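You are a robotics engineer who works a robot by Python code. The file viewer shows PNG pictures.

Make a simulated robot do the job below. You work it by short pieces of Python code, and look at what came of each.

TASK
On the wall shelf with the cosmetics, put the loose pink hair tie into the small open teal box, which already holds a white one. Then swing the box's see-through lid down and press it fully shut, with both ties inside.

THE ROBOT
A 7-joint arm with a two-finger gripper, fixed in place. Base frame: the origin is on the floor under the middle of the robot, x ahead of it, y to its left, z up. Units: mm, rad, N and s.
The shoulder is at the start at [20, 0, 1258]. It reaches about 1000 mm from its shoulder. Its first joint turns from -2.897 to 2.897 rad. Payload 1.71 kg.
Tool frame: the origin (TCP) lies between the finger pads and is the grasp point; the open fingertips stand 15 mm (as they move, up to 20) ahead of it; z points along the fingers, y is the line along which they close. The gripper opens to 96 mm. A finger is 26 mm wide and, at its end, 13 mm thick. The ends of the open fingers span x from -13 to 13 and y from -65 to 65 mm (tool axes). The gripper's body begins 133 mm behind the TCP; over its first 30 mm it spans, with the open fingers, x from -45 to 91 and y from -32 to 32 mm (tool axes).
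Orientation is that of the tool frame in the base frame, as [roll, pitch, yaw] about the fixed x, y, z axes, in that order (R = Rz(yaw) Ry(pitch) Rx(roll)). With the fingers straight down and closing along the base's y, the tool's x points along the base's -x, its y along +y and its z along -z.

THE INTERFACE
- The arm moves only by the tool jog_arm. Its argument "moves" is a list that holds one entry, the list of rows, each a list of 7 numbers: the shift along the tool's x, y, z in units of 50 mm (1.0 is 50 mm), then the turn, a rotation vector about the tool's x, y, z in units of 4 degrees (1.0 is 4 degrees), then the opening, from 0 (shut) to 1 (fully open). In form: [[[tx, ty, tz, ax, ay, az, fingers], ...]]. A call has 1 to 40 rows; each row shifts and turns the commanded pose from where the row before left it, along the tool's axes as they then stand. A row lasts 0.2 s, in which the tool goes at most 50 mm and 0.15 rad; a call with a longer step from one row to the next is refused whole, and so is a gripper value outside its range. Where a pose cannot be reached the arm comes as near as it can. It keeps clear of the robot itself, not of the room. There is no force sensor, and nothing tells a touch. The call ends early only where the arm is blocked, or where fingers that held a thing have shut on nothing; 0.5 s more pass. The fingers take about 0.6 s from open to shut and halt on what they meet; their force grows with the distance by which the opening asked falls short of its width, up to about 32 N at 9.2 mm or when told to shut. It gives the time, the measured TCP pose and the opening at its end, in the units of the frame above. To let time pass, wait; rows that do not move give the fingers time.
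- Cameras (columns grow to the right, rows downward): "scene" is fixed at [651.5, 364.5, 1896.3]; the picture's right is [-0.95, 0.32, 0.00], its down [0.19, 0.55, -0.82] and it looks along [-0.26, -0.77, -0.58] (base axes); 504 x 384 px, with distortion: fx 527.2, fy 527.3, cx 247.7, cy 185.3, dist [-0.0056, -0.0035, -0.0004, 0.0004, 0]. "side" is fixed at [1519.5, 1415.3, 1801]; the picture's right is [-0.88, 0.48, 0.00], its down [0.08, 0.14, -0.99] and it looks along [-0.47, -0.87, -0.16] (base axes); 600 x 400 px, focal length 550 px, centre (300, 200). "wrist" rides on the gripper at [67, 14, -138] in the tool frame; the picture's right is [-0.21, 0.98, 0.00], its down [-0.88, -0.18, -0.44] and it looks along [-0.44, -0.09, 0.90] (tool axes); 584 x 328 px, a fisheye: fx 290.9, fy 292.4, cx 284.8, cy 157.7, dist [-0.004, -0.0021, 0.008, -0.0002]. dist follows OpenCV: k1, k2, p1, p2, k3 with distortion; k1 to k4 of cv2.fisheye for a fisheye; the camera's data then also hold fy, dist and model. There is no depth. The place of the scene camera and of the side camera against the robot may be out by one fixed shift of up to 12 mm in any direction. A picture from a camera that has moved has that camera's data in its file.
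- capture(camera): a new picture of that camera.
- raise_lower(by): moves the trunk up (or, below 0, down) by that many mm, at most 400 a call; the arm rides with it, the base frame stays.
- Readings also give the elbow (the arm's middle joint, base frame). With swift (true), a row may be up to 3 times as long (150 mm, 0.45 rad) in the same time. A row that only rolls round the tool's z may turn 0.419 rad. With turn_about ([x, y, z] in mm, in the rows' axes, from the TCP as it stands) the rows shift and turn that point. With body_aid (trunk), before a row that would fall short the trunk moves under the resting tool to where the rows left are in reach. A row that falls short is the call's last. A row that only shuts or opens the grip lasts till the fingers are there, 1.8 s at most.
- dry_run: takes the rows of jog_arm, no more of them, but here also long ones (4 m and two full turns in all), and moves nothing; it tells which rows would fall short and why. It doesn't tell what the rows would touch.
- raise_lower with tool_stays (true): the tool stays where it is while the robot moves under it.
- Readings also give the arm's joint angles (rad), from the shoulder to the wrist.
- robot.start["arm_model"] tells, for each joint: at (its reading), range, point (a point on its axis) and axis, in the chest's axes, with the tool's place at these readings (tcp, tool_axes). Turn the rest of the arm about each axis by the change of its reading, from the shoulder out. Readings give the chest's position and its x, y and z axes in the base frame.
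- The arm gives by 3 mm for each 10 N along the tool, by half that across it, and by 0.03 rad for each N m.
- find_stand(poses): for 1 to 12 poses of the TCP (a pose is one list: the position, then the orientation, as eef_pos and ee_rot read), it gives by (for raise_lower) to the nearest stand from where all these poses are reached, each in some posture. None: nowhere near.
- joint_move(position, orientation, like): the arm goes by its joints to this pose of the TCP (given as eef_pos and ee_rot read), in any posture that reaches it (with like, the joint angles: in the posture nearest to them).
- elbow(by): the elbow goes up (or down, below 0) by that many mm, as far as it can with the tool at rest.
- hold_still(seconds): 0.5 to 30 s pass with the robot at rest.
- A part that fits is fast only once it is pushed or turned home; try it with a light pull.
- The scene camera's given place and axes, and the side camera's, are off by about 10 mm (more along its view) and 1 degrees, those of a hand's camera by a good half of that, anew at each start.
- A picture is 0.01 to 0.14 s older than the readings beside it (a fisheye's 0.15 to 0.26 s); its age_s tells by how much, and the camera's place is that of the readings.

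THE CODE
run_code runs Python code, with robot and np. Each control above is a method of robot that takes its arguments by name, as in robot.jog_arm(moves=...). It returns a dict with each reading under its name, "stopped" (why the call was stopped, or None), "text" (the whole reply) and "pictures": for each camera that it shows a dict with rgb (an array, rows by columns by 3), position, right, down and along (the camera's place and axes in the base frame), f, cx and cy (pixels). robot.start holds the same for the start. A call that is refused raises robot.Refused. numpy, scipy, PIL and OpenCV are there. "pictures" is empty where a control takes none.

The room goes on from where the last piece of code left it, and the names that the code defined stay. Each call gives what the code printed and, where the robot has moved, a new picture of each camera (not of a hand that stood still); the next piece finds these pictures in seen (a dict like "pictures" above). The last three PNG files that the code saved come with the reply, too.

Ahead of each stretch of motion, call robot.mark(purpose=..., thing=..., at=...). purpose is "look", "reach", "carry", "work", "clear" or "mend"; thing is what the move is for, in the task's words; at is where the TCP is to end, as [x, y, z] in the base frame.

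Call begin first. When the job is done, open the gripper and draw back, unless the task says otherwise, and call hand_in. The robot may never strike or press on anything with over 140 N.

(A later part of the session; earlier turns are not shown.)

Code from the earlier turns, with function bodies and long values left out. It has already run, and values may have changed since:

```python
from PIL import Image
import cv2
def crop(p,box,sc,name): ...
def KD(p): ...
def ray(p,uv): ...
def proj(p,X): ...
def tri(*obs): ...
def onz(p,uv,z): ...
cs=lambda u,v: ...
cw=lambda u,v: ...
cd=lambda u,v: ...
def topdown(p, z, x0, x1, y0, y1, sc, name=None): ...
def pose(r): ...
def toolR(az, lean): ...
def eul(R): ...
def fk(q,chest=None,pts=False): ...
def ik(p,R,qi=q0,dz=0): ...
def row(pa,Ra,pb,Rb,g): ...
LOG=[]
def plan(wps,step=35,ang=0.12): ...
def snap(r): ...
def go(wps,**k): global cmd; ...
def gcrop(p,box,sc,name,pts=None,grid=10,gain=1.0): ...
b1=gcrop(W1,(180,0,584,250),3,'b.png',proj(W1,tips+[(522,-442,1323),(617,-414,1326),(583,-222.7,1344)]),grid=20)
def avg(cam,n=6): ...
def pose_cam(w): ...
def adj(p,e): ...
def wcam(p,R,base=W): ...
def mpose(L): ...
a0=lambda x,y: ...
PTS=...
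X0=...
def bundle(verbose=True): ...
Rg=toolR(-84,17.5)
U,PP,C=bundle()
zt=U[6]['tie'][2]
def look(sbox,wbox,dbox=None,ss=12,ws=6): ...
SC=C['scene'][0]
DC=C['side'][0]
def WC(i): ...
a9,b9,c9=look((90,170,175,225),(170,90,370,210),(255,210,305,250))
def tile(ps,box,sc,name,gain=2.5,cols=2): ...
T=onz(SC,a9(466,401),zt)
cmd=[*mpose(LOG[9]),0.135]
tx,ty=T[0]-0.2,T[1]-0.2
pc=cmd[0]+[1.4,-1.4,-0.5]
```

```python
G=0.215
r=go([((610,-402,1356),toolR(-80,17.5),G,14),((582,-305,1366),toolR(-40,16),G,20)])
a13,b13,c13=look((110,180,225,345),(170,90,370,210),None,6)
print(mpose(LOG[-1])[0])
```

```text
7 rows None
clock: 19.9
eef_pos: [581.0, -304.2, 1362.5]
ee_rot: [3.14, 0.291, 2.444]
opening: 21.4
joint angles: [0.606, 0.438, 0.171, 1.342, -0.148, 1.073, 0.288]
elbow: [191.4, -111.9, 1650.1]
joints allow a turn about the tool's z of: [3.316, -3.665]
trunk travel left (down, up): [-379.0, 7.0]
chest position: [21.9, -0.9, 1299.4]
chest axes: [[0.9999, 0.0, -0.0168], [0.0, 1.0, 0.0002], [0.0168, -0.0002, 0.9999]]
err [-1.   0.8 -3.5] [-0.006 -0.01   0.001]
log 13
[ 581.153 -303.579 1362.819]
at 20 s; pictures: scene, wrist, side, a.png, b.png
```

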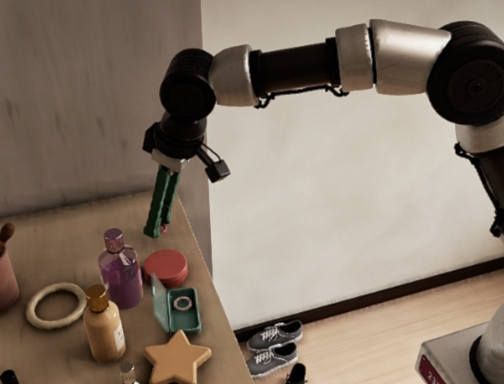

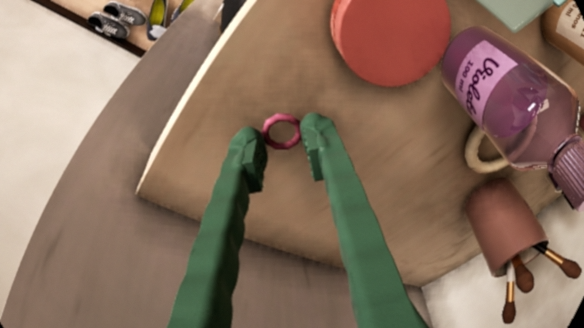

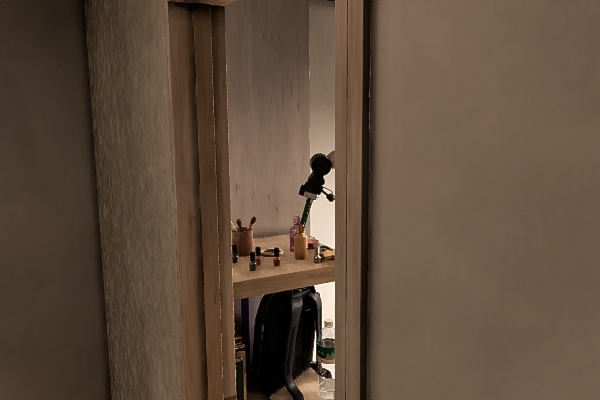

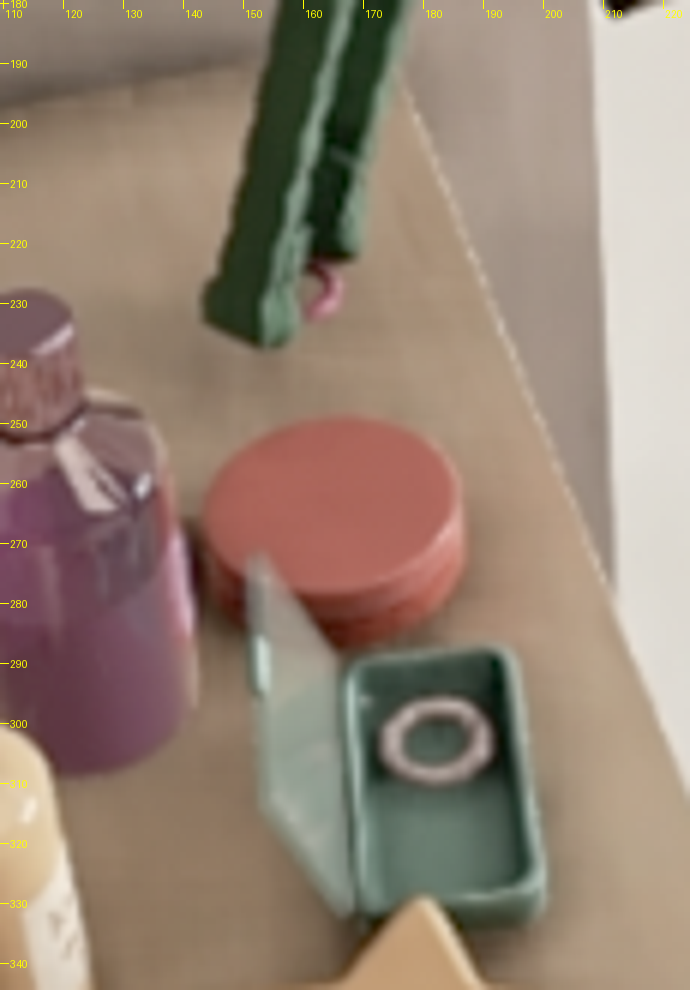

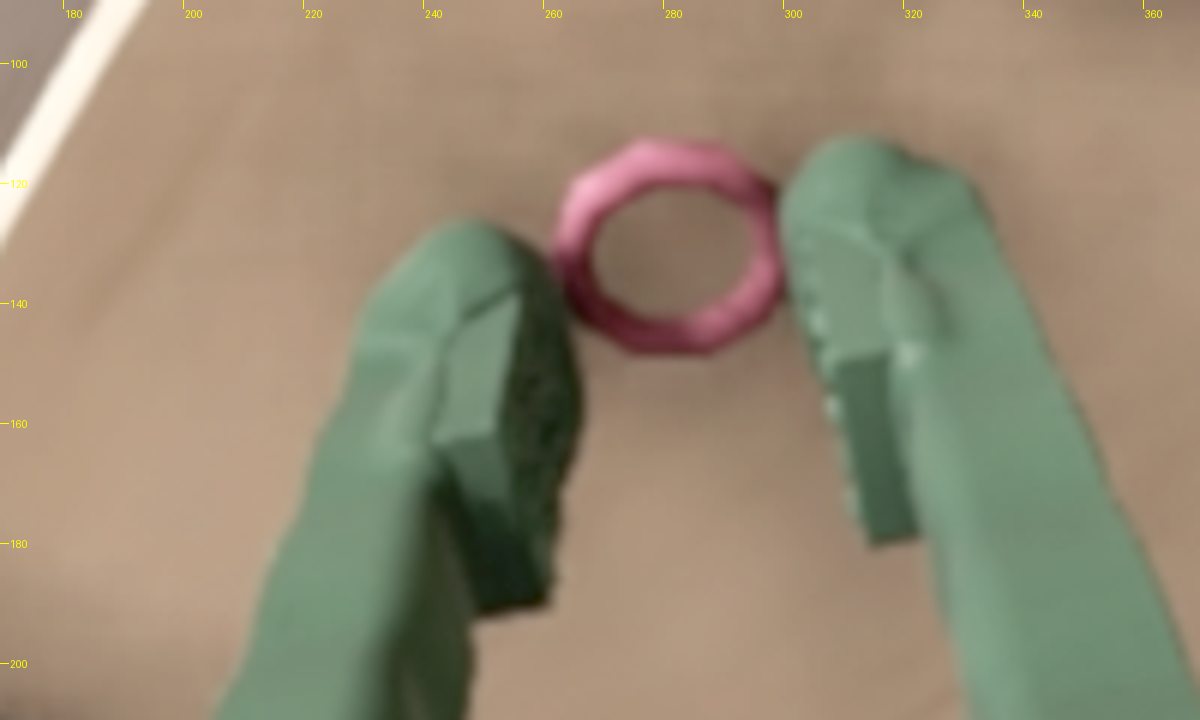

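```python
gcrop(LOG[13]['pics']['wrist'],(440,0,584,70),8,'a.png',grid=20,gain=1.3)
LC,e=tri((WC(13),(516,32)),(WC(1),b1(1031,52)),(SC,a13(255,549)));print(LC,e)
print('near top',onz(SC,a13(262,812),LC[2]))
for z in(1339,1343):
    print(z,[onz(SC,a13(*uv),z) for uv in[(343,657),(514,643),(546,897),(352,912)]])
print('white',onz(SC,a13(437,739),1327))
print('purple cap',tri((WC(1),b1(1207,268)),(SC,cs(454,255)),(DC,cd(537,186))))
```

```text
[ 612.838 -176.542 1378.034] [1.8, 2.3, 0.5]
near top [ 625.592  -98.209 1378.034]
1339 [array([ 595.925, -173.389, 1339.   ]), array([ 556.062, -164.632, 1339.   ]), array([ 568.225,  -88.556, 1339.   ]), array([ 609.674,  -98.312, 1339.   ])]
1343 [array([ 596.369, -169.577, 1343.   ]), array([ 556.79 , -160.882, 1343.   ]), array([ 568.866,  -85.347, 1343.   ]), array([ 610.02 ,  -95.033, 1343.   ])]
white [ 578.869 -151.777 1327.   ]
purple cap (array([ 654.236, -192.842, 1443.264]), [1.3, 0.9, 0.9])
at 20 s; pictures: a.png
```

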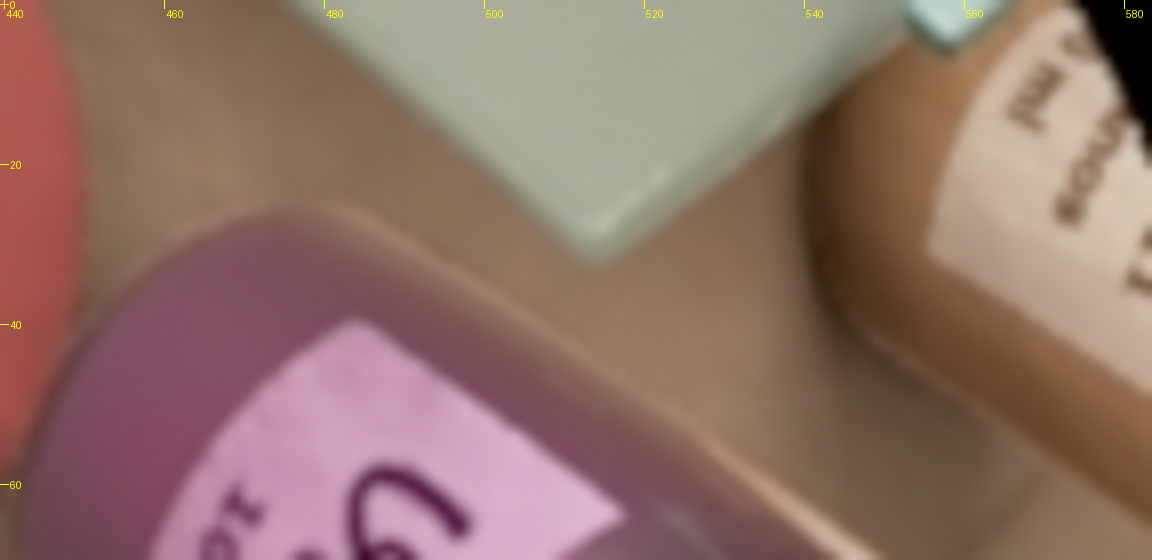

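```python
Rb=toolR(-9.5,13)
r=go([((574,-268,1386),toolR(-28,15),G,22),((570,-205,1390),toolR(-14,13),G,24),((578,-131,1388),Rb,G,22)])
a14,b14,c14=look((130,250,225,345),(180,20,400,210),None,10,5)
print(mpose(LOG[-1])[0])
```

```text
9 rows None
clock: 22.1
eef_pos: [577.4, -129.5, 1384.3]
ee_rot: [-3.135, 0.236, 2.978]
opening: 21.4
joint angles: [0.503, 0.291, 0.337, 1.504, -0.103, 1.11, 0.007]
elbow: [158.3, -60.7, 1673.9]
joints allow a turn about the tool's z of: [3.142, -3.665]
trunk travel left (down, up): [-379.0, 7.0]
chest position: [21.8, -0.7, 1299.4]
chest axes: [[0.9999, 0.0, -0.0167], [0.0, 1.0, 0.0], [0.0167, 0.0, 0.9999]]
err [-0.6  1.5 -3.7] [-0.008 -0.008  0.001]
log 14
[ 577.848 -129.857 1384.331]
at 22 s; pictures: scene, wrist, side, a.png, b.png
```

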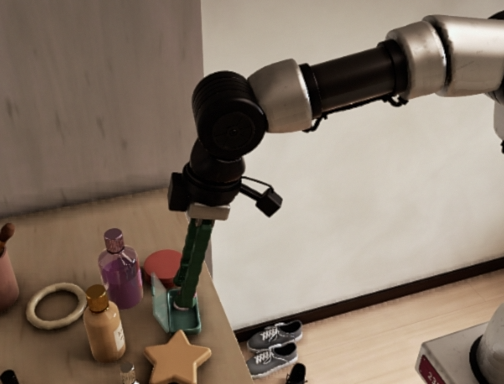

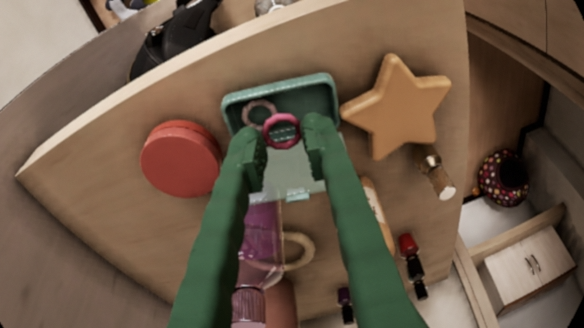

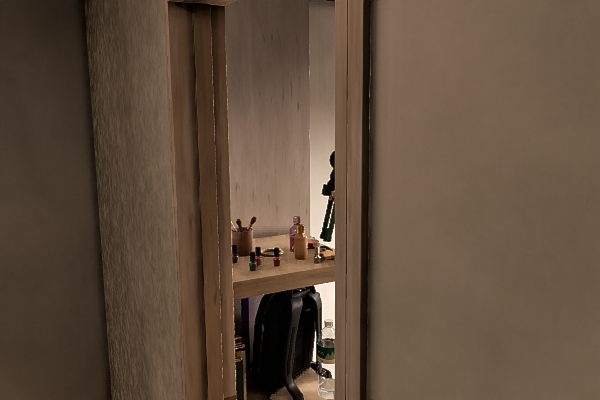

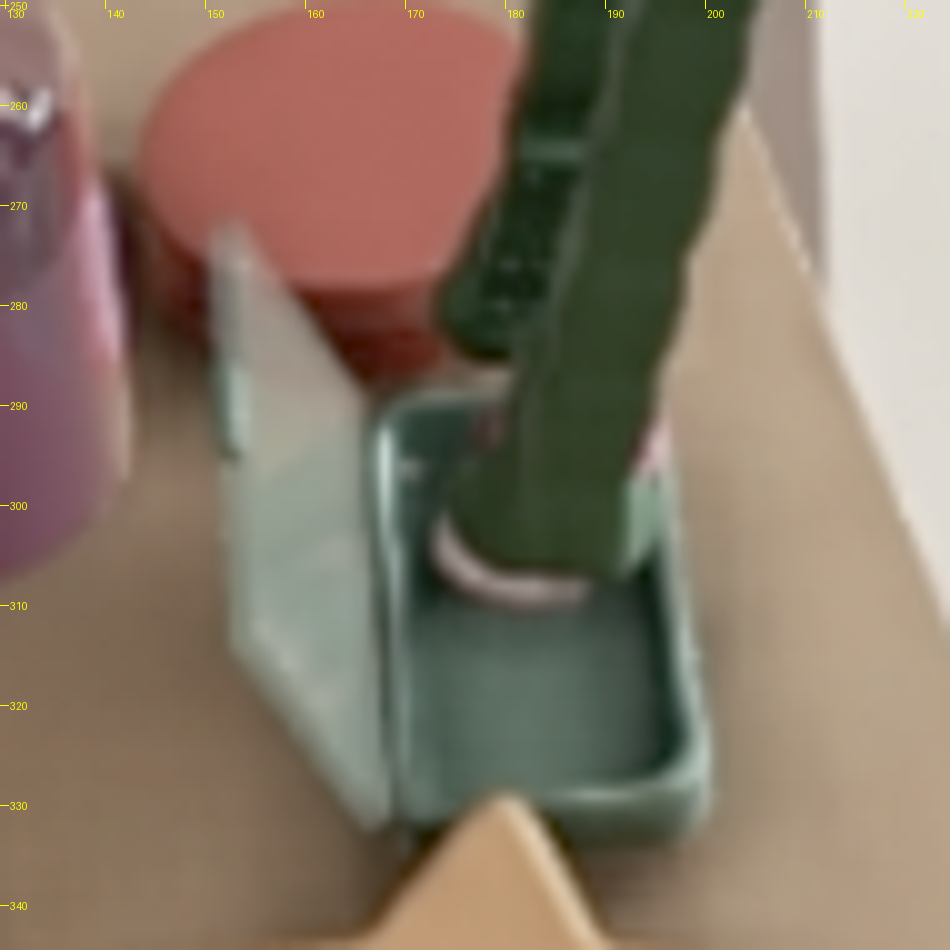

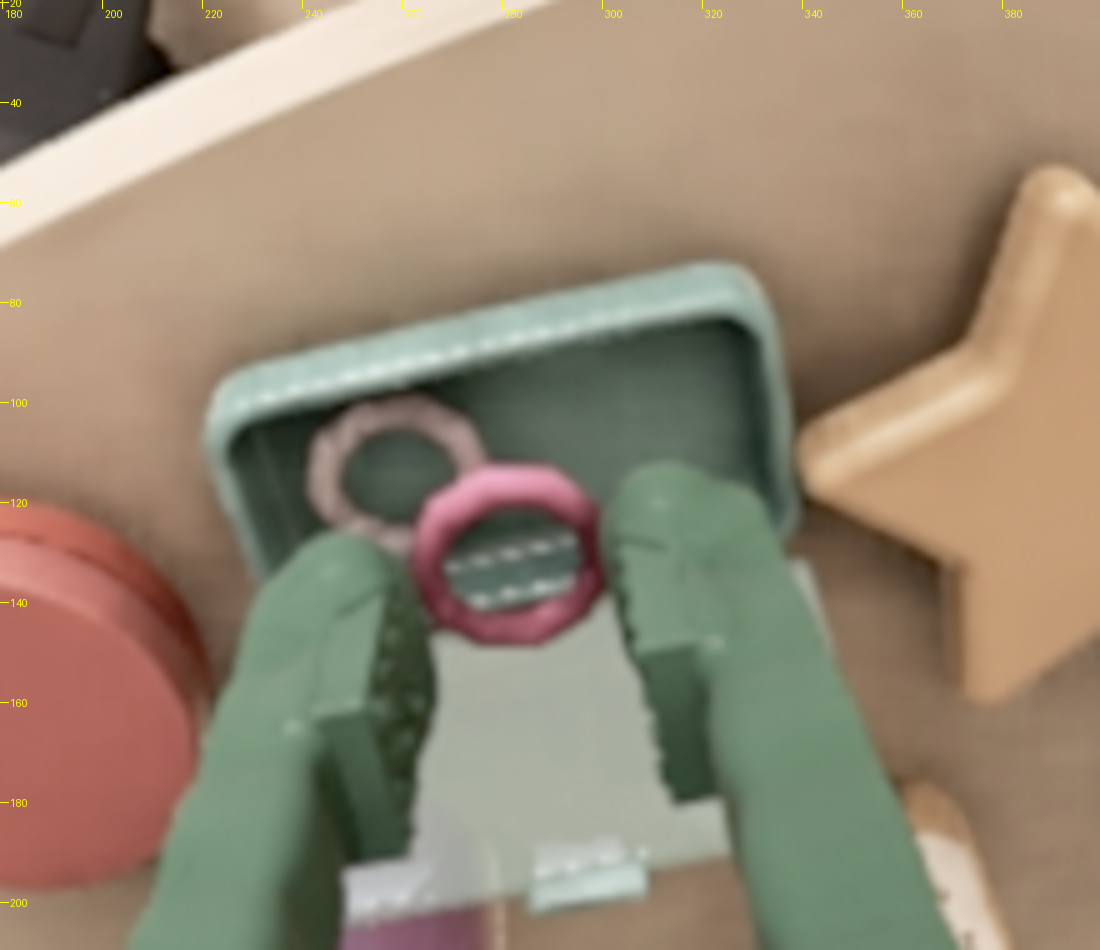

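```python
W14=WC(14)
print('front far',tri((W14,b14(200,405)),(SC,a13(514,643))))
print('front near',tri((W14,b14(775,290)),(SC,a13(546,897))))
print('hinge near',tri((W14,b14(803,530)),(SC,a13(352,912))))
print('white',tri((W14,b14(398,475)),(SC,a13(437,739))))
print('tab',tri((W14,b14(590,885)),(SC,a13(261,665))))
print('red',tri((W14,(180,166)),(SC,a13(332,506))))
print('corner',proj(W14,U[6]['corner']))
def boxpts(c,az,hw,hl,z,n=12):
    u=np.array([np.cos(np.radians(az)),np.sin(np.radians(az)),0]);v=np.array([-u[1],u[0],0]);c=np.array([c[0],c[1],z])
    t=np.linspace(-1,1,n)
    return np.array([c+u*hw*a+v*hl*b for a,b in[(x,1) for x in t]+[(x,-1) for x in t]+[(1,x) for x in t]+[(-1,x) for x in t]])
S13=dict(SC);S13['rgb']=LOG[13]['pics']['scene']['rgb']
out=[]
for p in(W14,S13):
    im=topdown(p,1341,535,640,-190,-70,5);im=(255*(im/255.)**(1/1.5)).astype(np.uint8).copy()
    for x in range(540,640,10): cv2.line(im,(0,(640-x)*5),(600,(640-x)*5),(255,255,0),1) if x%20==0 else None;cv2.putText(im,str(x),(0,(640-x)*5),0,.4,(0,0,255))
    for y in range(-180,-70,20): cv2.line(im,((-70-y)*5,0),((-70-y)*5,525),(255,255,0),1);cv2.putText(im,str(y),((-70-y)*5,12),0,.4,(0,0,255))
    out.append(im)
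Image.fromarray(np.hstack(out)).save('a.png')
```

```text
front far (array([ 555.542, -163.235, 1339.206]), [1.1, 1.1])
front near (array([ 568.237,  -89.134, 1338.433]), [0.1, 0.1])
hinge near (array([ 607.96 ,  -96.971, 1337.518]), [2.6, 2.6])
white (array([ 579.106, -145.777, 1332.509]), [1.0, 1.0])
tab (array([ 617.612, -136.19 , 1379.79 ]), [1.4, 1.4])
red (array([ 588.32 , -215.658, 1345.258]), [1.9, 1.9])
corner [[ 12.653 176.63 ]]
at 22 s; pictures: a.png
```

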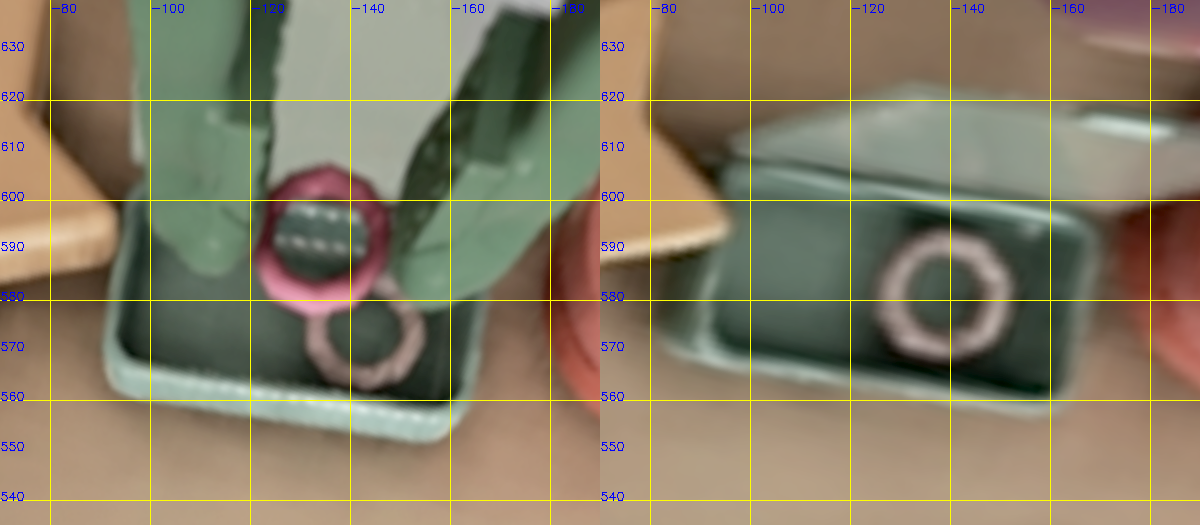

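```python
g1=gcrop(W14,(330,40,470,210),6,'a.png',grid=20,gain=1.3)
g2=gcrop(S13,(105,315,225,384),9,'b.png',gain=1.3)
g3=gcrop(W14,(0,110,230,210),5,'c.png',grid=20,gain=1.3)
```

```text
at 22 s; pictures: a.png, b.png, c.png
```

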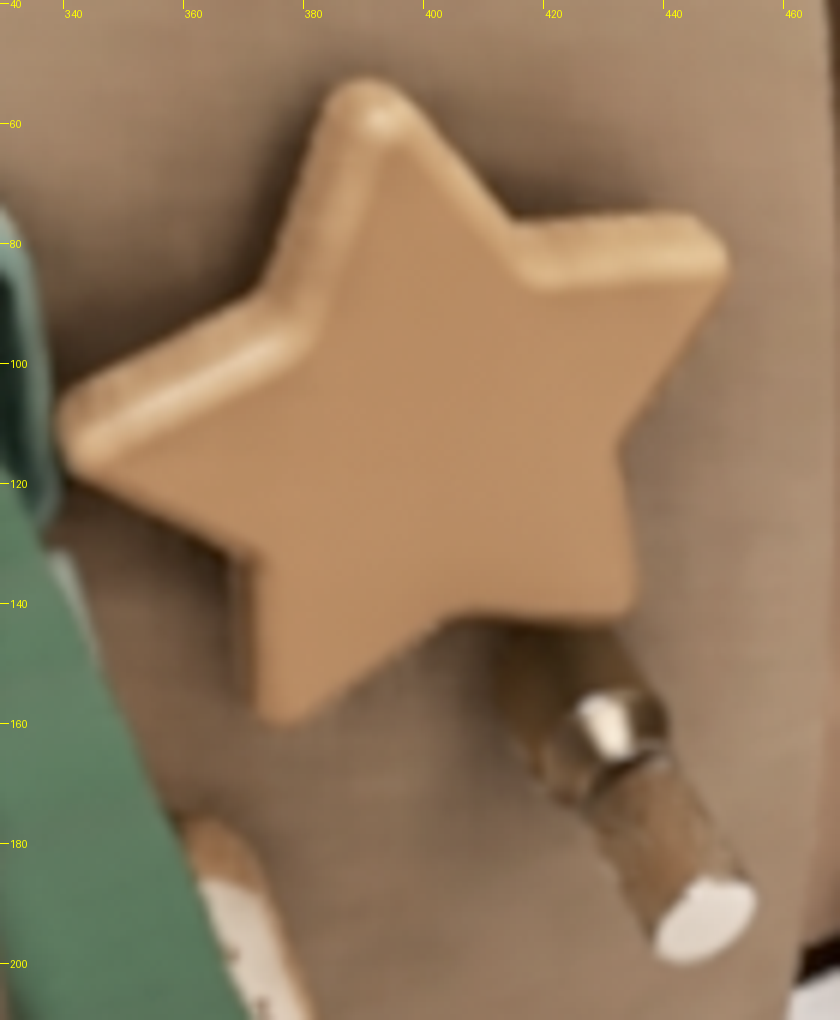

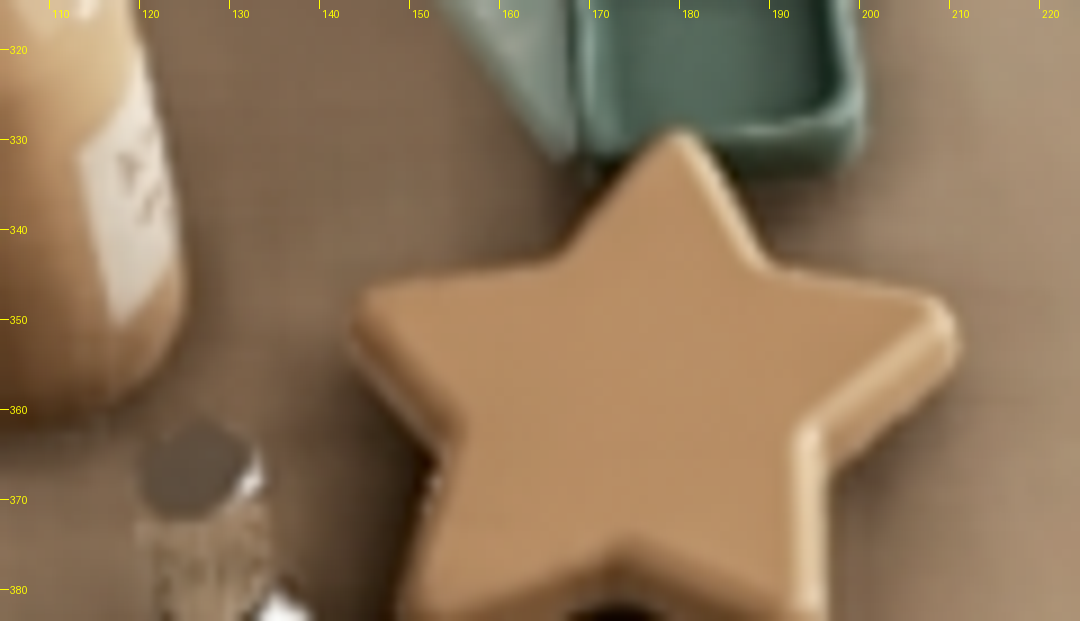

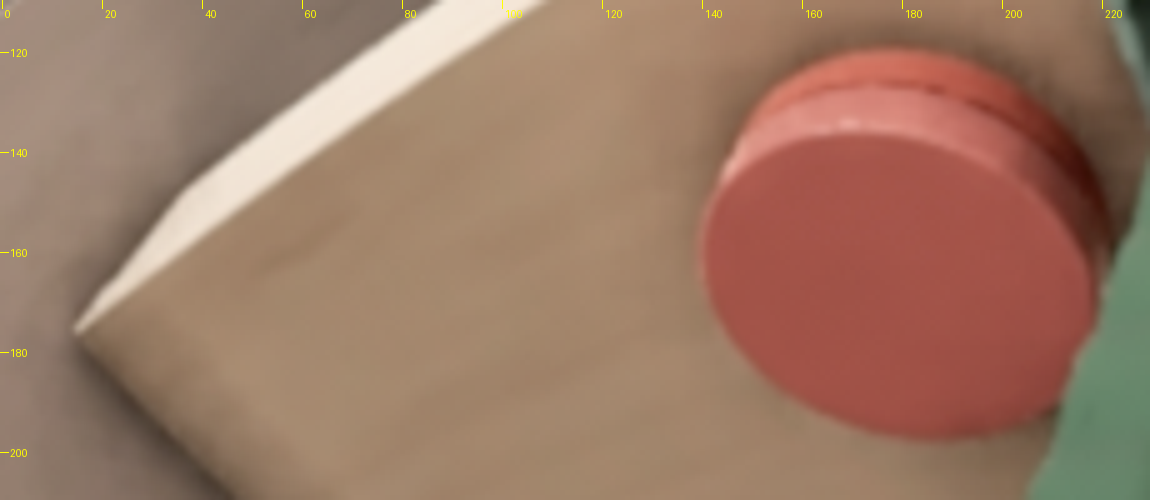

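```python
def circ_uv(p,uvs,z):
    X=np.array([onz(p,uv,z) for uv in uvs]);A=np.c_[2*X[:,:2],np.ones(len(X))];c=np.linalg.lstsq(A,(X[:,:2]**2).sum(1),rcond=None)[0]
    print('circle',c[:2],np.sqrt(c[2]+c[0]**2+c[1]**2));return proj(p,[c[0],c[1],z])[0]
ru=circ_uv(W14,[g3(*x) for x in[(700,255),(730,178),(860,131),(1000,170),(1092,300),(1058,405),(935,440),(770,385)]],1344)
rs=circ_uv(SC,[a13(*x) for x in[(203,520),(250,443),(345,416),(460,495),(415,570),(325,595)]],1344)
PTS['red']=[('wrist',0,cw(563,368)),('wrist',14,ru),('scene',0,rs)]
PTS['corner']+=[('wrist',14,g3(74,333)),('wrist',13,(135.5,194.5))]
for k,a,b in[('lip',(706,920),(197,469)),('s1',(450,615),(452,425)),('s2',(615,448),(625,548)),('s3',(532,283),(803,425)),('s4',(305,345),(760,268)),('s5',(262,552),(562,260))]:
    PTS[k]=[('wrist',14,g1(*a)),('scene',0,g2(*b))];X0[k]=tri((W14,g1(*a)),(SC,g2(*b)))[0]
for k,a,b in[('white',(398,475),(437,739)),('tab',(590,885),(261,665))]:
    PTS[k]=[('wrist',14,b14(*a)),('scene',0,a13(*b))];X0[k]=tri((W14,b14(*a)),(SC,a13(*b)))[0]
PTS['lidc']=[('wrist',13,(513.5,31)),('wrist',1,b1(1031,50)),('scene',0,a13(255,552))];X0['lidc']=LC
U,PP,C=bundle()
SC=C['scene'][0];DC=C['side'][0];EW=U[0];W14=C['wrist'][14];S13=C['scene'][13];print(PP[14][0],mpose(LOG[14])[0])
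def tdpair(ps,z,name):
    out=[]
    for p in ps:
        im=topdown(p,z,535,640,-190,-70,5);im=(255*(im/255.)**(1/1.5)).astype(np.uint8).copy()
        for x in range(540,640,20): cv2.line(im,(0,(640-x)*5),(600,(640-x)*5),(255,255,0),1);cv2.putText(im,str(x),(0,(640-x)*5),0,.4,(0,0,255))
        for y in range(-180,-70,20): cv2.line(im,((-70-y)*5,0),((-70-y)*5,525),(255,255,0),1);cv2.putText(im,str(y),((-70-y)*5,12),0,.4,(0,0,255))
        out.append(im)
    Image.fromarray(np.hstack(out)).save(name)
tdpair((W14,S13),1338,'a.png')
```

```text
circle [ 590.071 -217.77 ] 31.2965553391787
circle [ 588.245 -220.607] 32.113843715679415
rms 0.5797655050193238 max 3.442673530725341
[-0.822  3.134 -2.766  7.548 10.122  8.554]
[-7.276  1.639 -5.332  0.598  1.805 -4.4  ]
[ 2.821  2.346  0.93   0.717 -1.047  4.676]
[8.351 8.019]
[[ 42.763 -21.234  56.446   8.545]
 [ 29.655 -19.169  39.389  12.217]
 [ 22.57  -18.309  30.118  13.034]]
corner [ 527.807 -439.965 1324.338] [0.673 1.015 1.328]
tie [ 622.183 -412.871 1324.663] [0.559 1.283 1.684]
red [ 588.941 -218.558 1344.583] [1.023 1.328 1.796]
star [ 608.4    -47.427 1342.815] [1.166 1.647 2.306]
ptop [ 654.552 -192.207 1442.407] [1.111 2.884 2.153]
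gtop [ 687.112 -105.92  1432.366] [1.206 2.701 2.292]
lip [ 669.043  -29.864 1377.149] [1.299 1.145 1.604]
s1 [ 635.288  -51.353 1343.385] [1.199 1.067 1.674]
s2 [ 617.506  -25.756 1342.823] [1.227 1.086 1.681]
s3 [ 590.159  -35.506 1344.604] [1.088 1.025 1.632]
s4 [ 589.342  -63.466 1343.737] [1.037 0.973 1.623]
s5 [ 615.464  -73.774 1343.494] [1.086 0.997 1.627]
white [ 579.234 -146.283 1330.241] [0.929 1.031 1.772]
tab [ 618.223 -135.945 1378.783] [1.056 0.972 1.526]
lidc [ 613.089 -173.126 1377.438] [0.948 1.209 1.533]
[ 577.807 -130.331 1384.509] [ 577.848 -129.857 1384.331]
at 22 s; pictures: a.png
```

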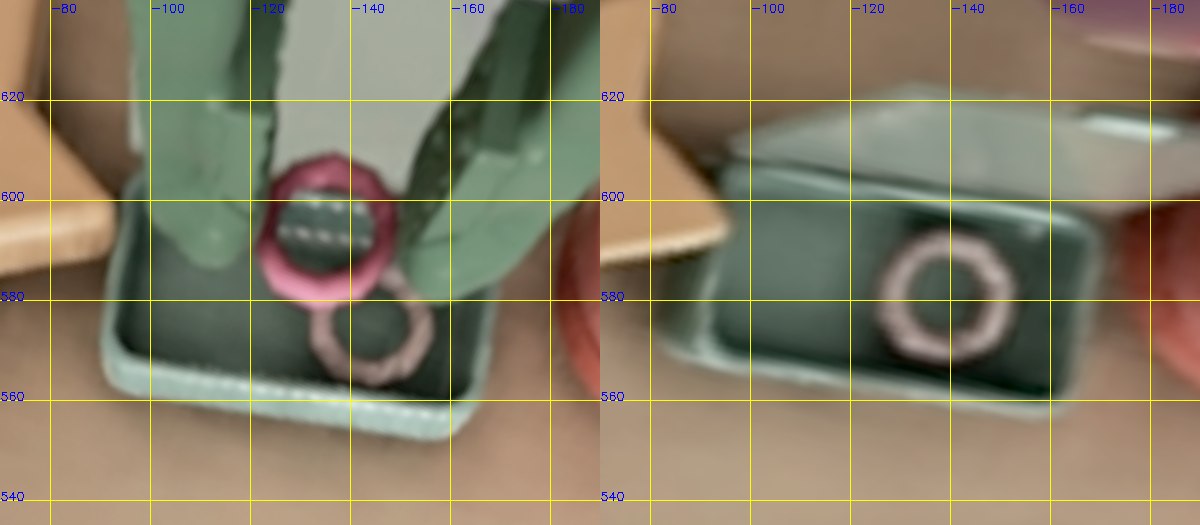

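```python
robot.mark(purpose='carry',thing='pink hair tie',at=[583,-123,1354])
Rb=toolR(-8.5,13)
r=go([((582,-124.5,1370),Rb,G,12),((583,-123.7,1357.5),Rb,G,7)])
a15,b15,c15=look((130,260,225,355),(180,50,400,220),None,10,5)
print(mpose(LOG[-1])[0])
```

```text
4 rows None
clock: 23.4
eef_pos: [581.0, -123.5, 1352.3]
ee_rot: [-3.135, 0.236, 2.993]
opening: 21.4
joint angles: [0.522, 0.314, 0.379, 1.567, -0.131, 1.03, 0.028]
elbow: [162.6, -66.6, 1670.9]
joints allow a turn about the tool's z of: [3.84, -3.665]
trunk travel left (down, up): [-379.0, 7.0]
chest position: [21.8, -0.5, 1299.4]
chest axes: [[0.9999, 0.0, -0.0167], [0.0, 1.0, -0.0001], [0.0167, 0.0001, 0.9999]]
err [-2.   0.2 -5.2] [-0.008 -0.008 -0.002]
log 15
[ 581.61  -122.937 1352.716]
at 23 s; pictures: scene, wrist, side, a.png, b.png
```

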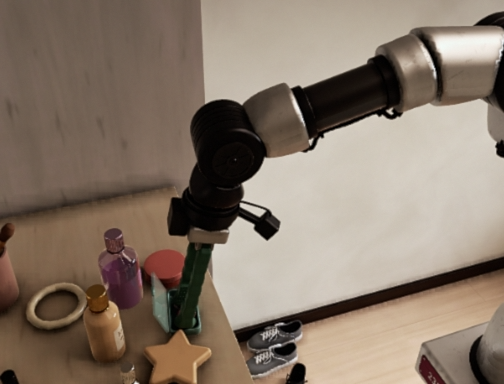

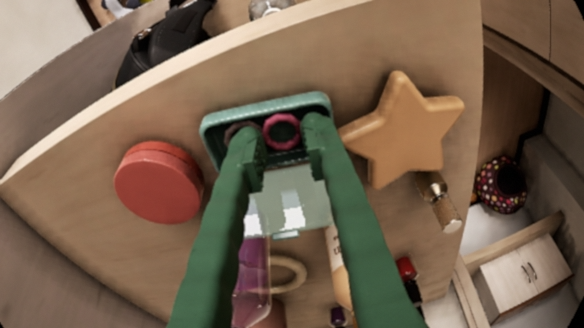

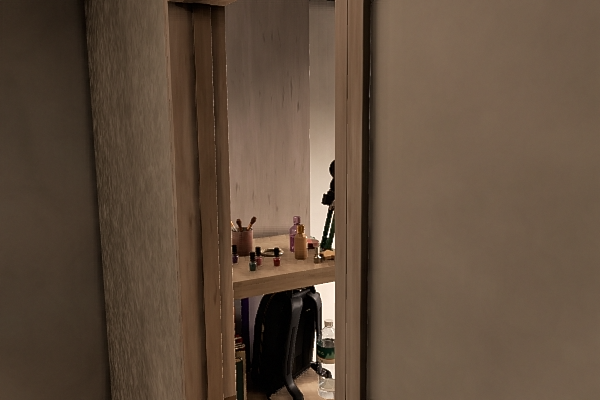

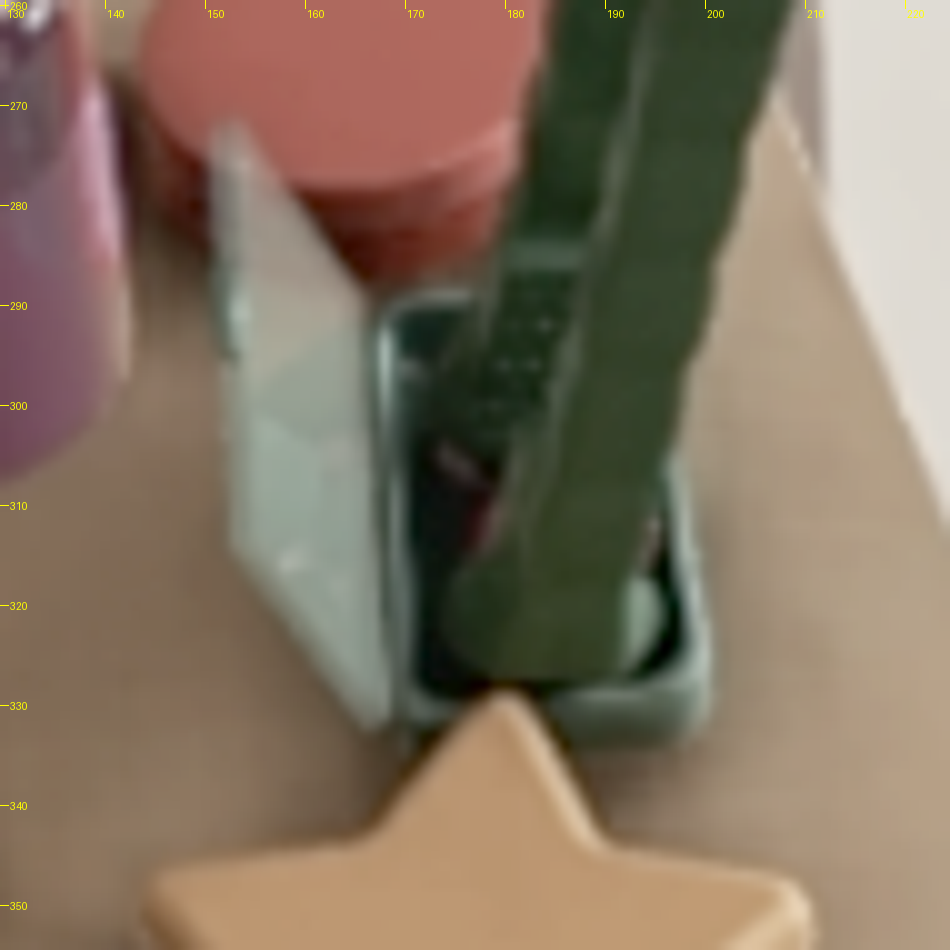

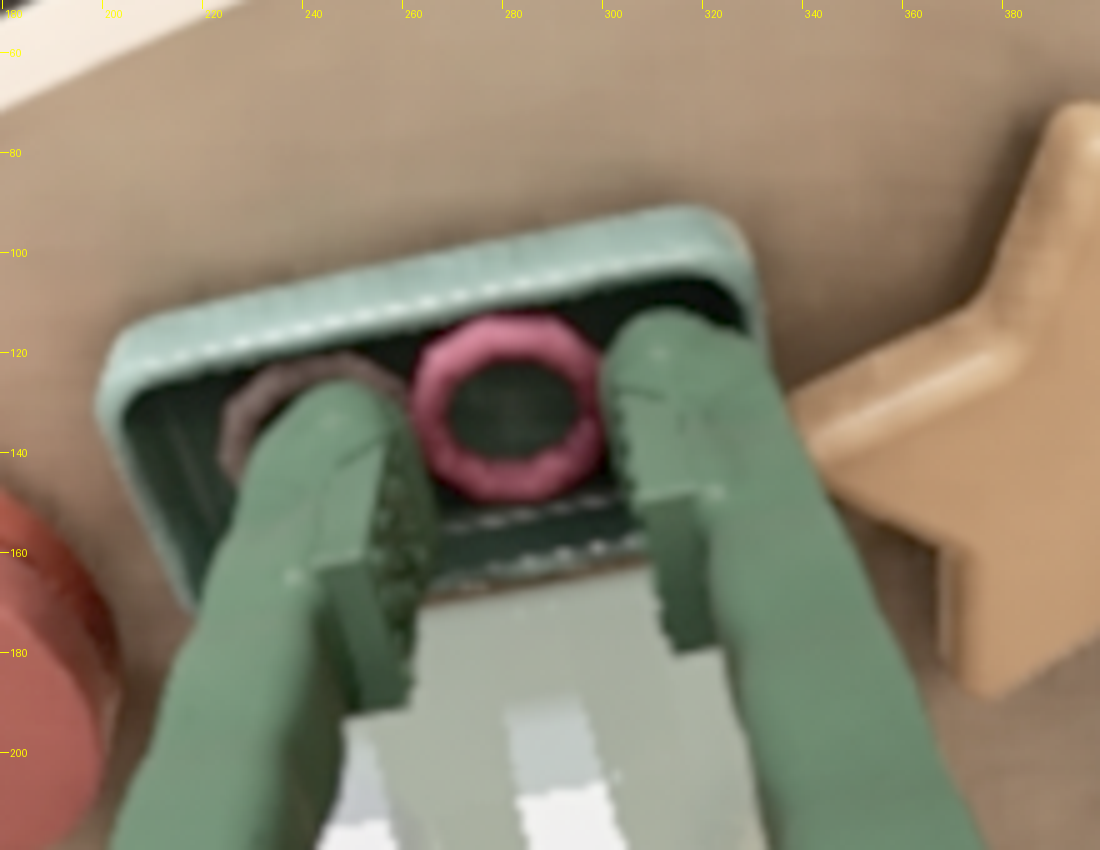

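```python
robot.mark(purpose='clear',thing='pink hair tie',at=[586,-129,1402])
pc=cmd[0]+[0,-1.5,0.5]
r=go([(pc,Rb,0.28),(pc+[0,0,2],Rb,0.28),(pc+[0,-0.5,14],Rb,0.28),((586,-130,1407),Rb,0.28,20)])
a16,b16,c16=look((130,250,225,345),(180,30,400,200),None,10,5)
print(mpose(LOG[-1])[0])
```

```text
5 rows None
clock: 25.4
eef_pos: [583.0, -128.9, 1402.3]
ee_rot: [-3.133, 0.234, 2.993]
opening: 26.1
joint angles: [0.518, 0.305, 0.374, 1.431, -0.119, 1.175, 0.007]
elbow: [161.4, -64.1, 1674.1]
joints allow a turn about the tool's z of: [3.142, -3.665]
trunk travel left (down, up): [-379.0, 7.0]
chest position: [21.7, -0.6, 1299.4]
chest axes: [[0.9999, 0.0, -0.0166], [0.0, 1.0, 0.0], [0.0166, 0.0, 0.9999]]
err [-3.   1.1 -4.7] [-0.009 -0.006 -0.002]
log 16
[ 583.12  -128.284 1402.85 ]
at 25 s; pictures: scene, wrist, side, a.png, b.png
```

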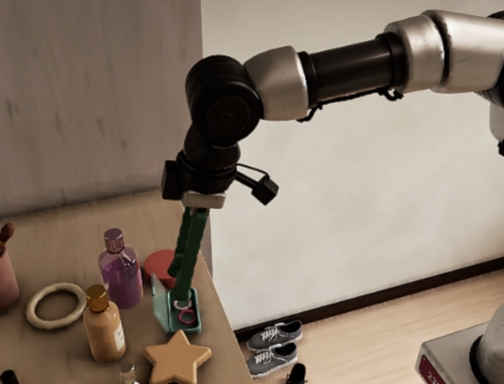

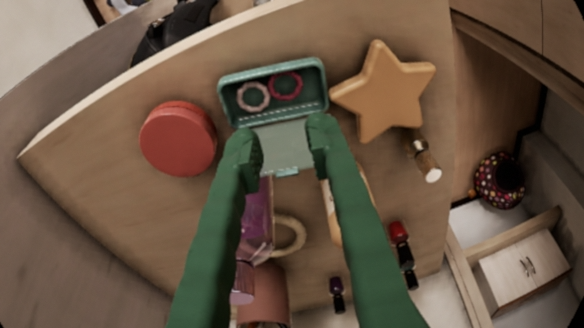

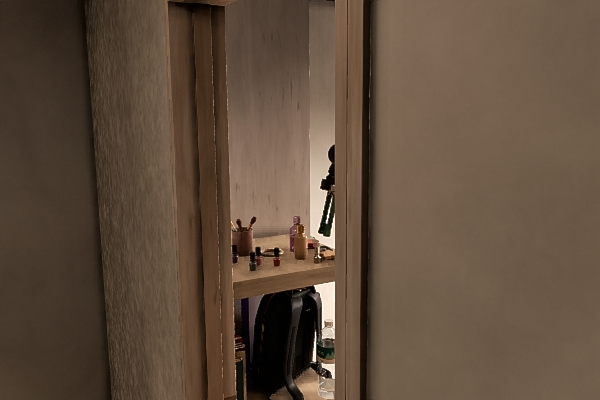

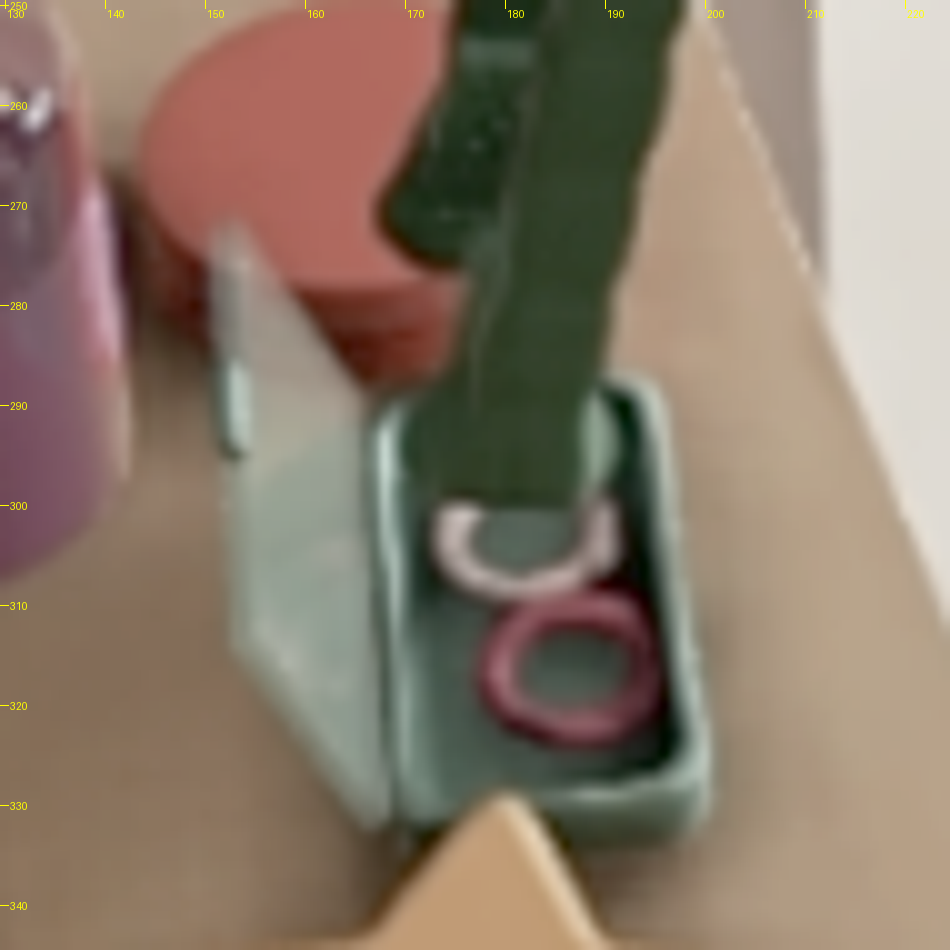

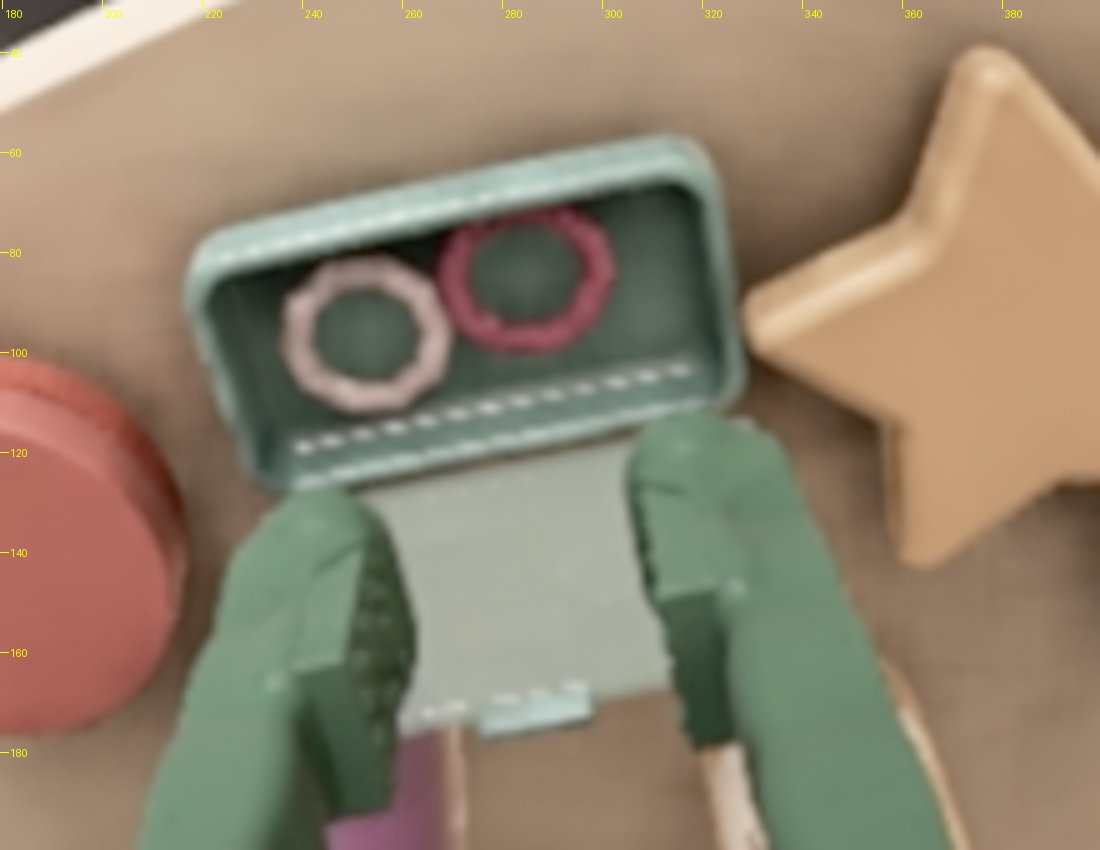

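```python
BC=np.array([582.3,-130.2,0]);ub=np.array([np.cos(np.radians(-8.5)),np.sin(np.radians(-8.5)),0]);vb=np.array([-ub[1],ub[0],0])
OFF=np.array([-2.5,1.3,-4.4]);Rl=toolR(-8.5,6)
def tip(u,z,v=2,R=Rl): return BC+u*ub+v*vb+[0,0,z]-R@np.array([7.5,0,13.5])-OFF
def arc(phi,rho=31):
    f=np.radians(phi);return 21-rho*np.cos(f)+9*np.sin(f),1339+rho*np.sin(f)+9*np.cos(f)
print('tab',tri((WC(16),b16(536,712)),(W14,b14(590,885)),(SC,a13(261,665))))
robot.mark(purpose='reach',thing="box's see-through lid",at=[float(x) for x in tip(47,1367)+OFF])
r=go([(tip(20,1395),toolR(-8.5,9),0.1),(tip(41,1393),Rl,0),(tip(48,1382),Rl,0),(tip(47,1367),Rl,0,10)])
robot.mark(purpose='work',thing="box's see-through lid",at=[float(x) for x in tip(-12,1347)+OFF])
if r and not r['stopped']:
    r=go([(tip(*arc(a)),Rl,0) for a in(108,95,82)])
a18,b18,c18=look((120,250,215,345),(180,30,400,200),None,10,5)
print(mpose(LOG[-1])[0])
```

```text
tab (array([ 618.081, -136.654, 1378.078]), [0.9, 0.9, 0.2])
5 rows None
clock: 26.7
eef_pos: [634.2, -136.4, 1381.5]
ee_rot: [-3.136, 0.116, 2.991]
opening: 0.0
joint angles: [0.422, 0.539, 0.347, 1.11, -0.185, 1.388, 0.04]
elbow: [244.7, -87.9, 1624.8]
joints allow a turn about the tool's z of: [3.142, -3.316]
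trunk travel left (down, up): [-379.0, 7.0]
chest position: [21.6, -0.6, 1299.4]
chest axes: [[0.9999, 0.0, -0.0165], [0.0, 1.0, -0.0001], [0.0165, 0.0001, 0.9999]]
err [-3.361  0.963 -4.11 ] [-0.007 -0.01  -0.003]
log 17
3 rows None
clock: 27.8
eef_pos: [613.4, -134.0, 1387.6]
ee_rot: [-3.137, 0.117, 2.991]
opening: 0.0
joint angles: [0.447, 0.475, 0.351, 1.203, -0.166, 1.356, 0.031]
elbow: [221.4, -82.1, 1641.5]
joints allow a turn about the tool's z of: [3.316, -3.316]
trunk travel left (down, up): [-379.0, 7.0]
chest position: [21.6, -0.6, 1299.4]
chest axes: [[0.9999, 0.0, -0.0165], [0.0, 1.0, 0.0], [0.0165, 0.0, 0.9999]]
err [-2.994  0.2   -1.961] [-0.006 -0.011 -0.003]
log 18
[ 613.744 -134.031 1386.823]
at 28 s; pictures: scene, wrist, side, a.png, b.png
```

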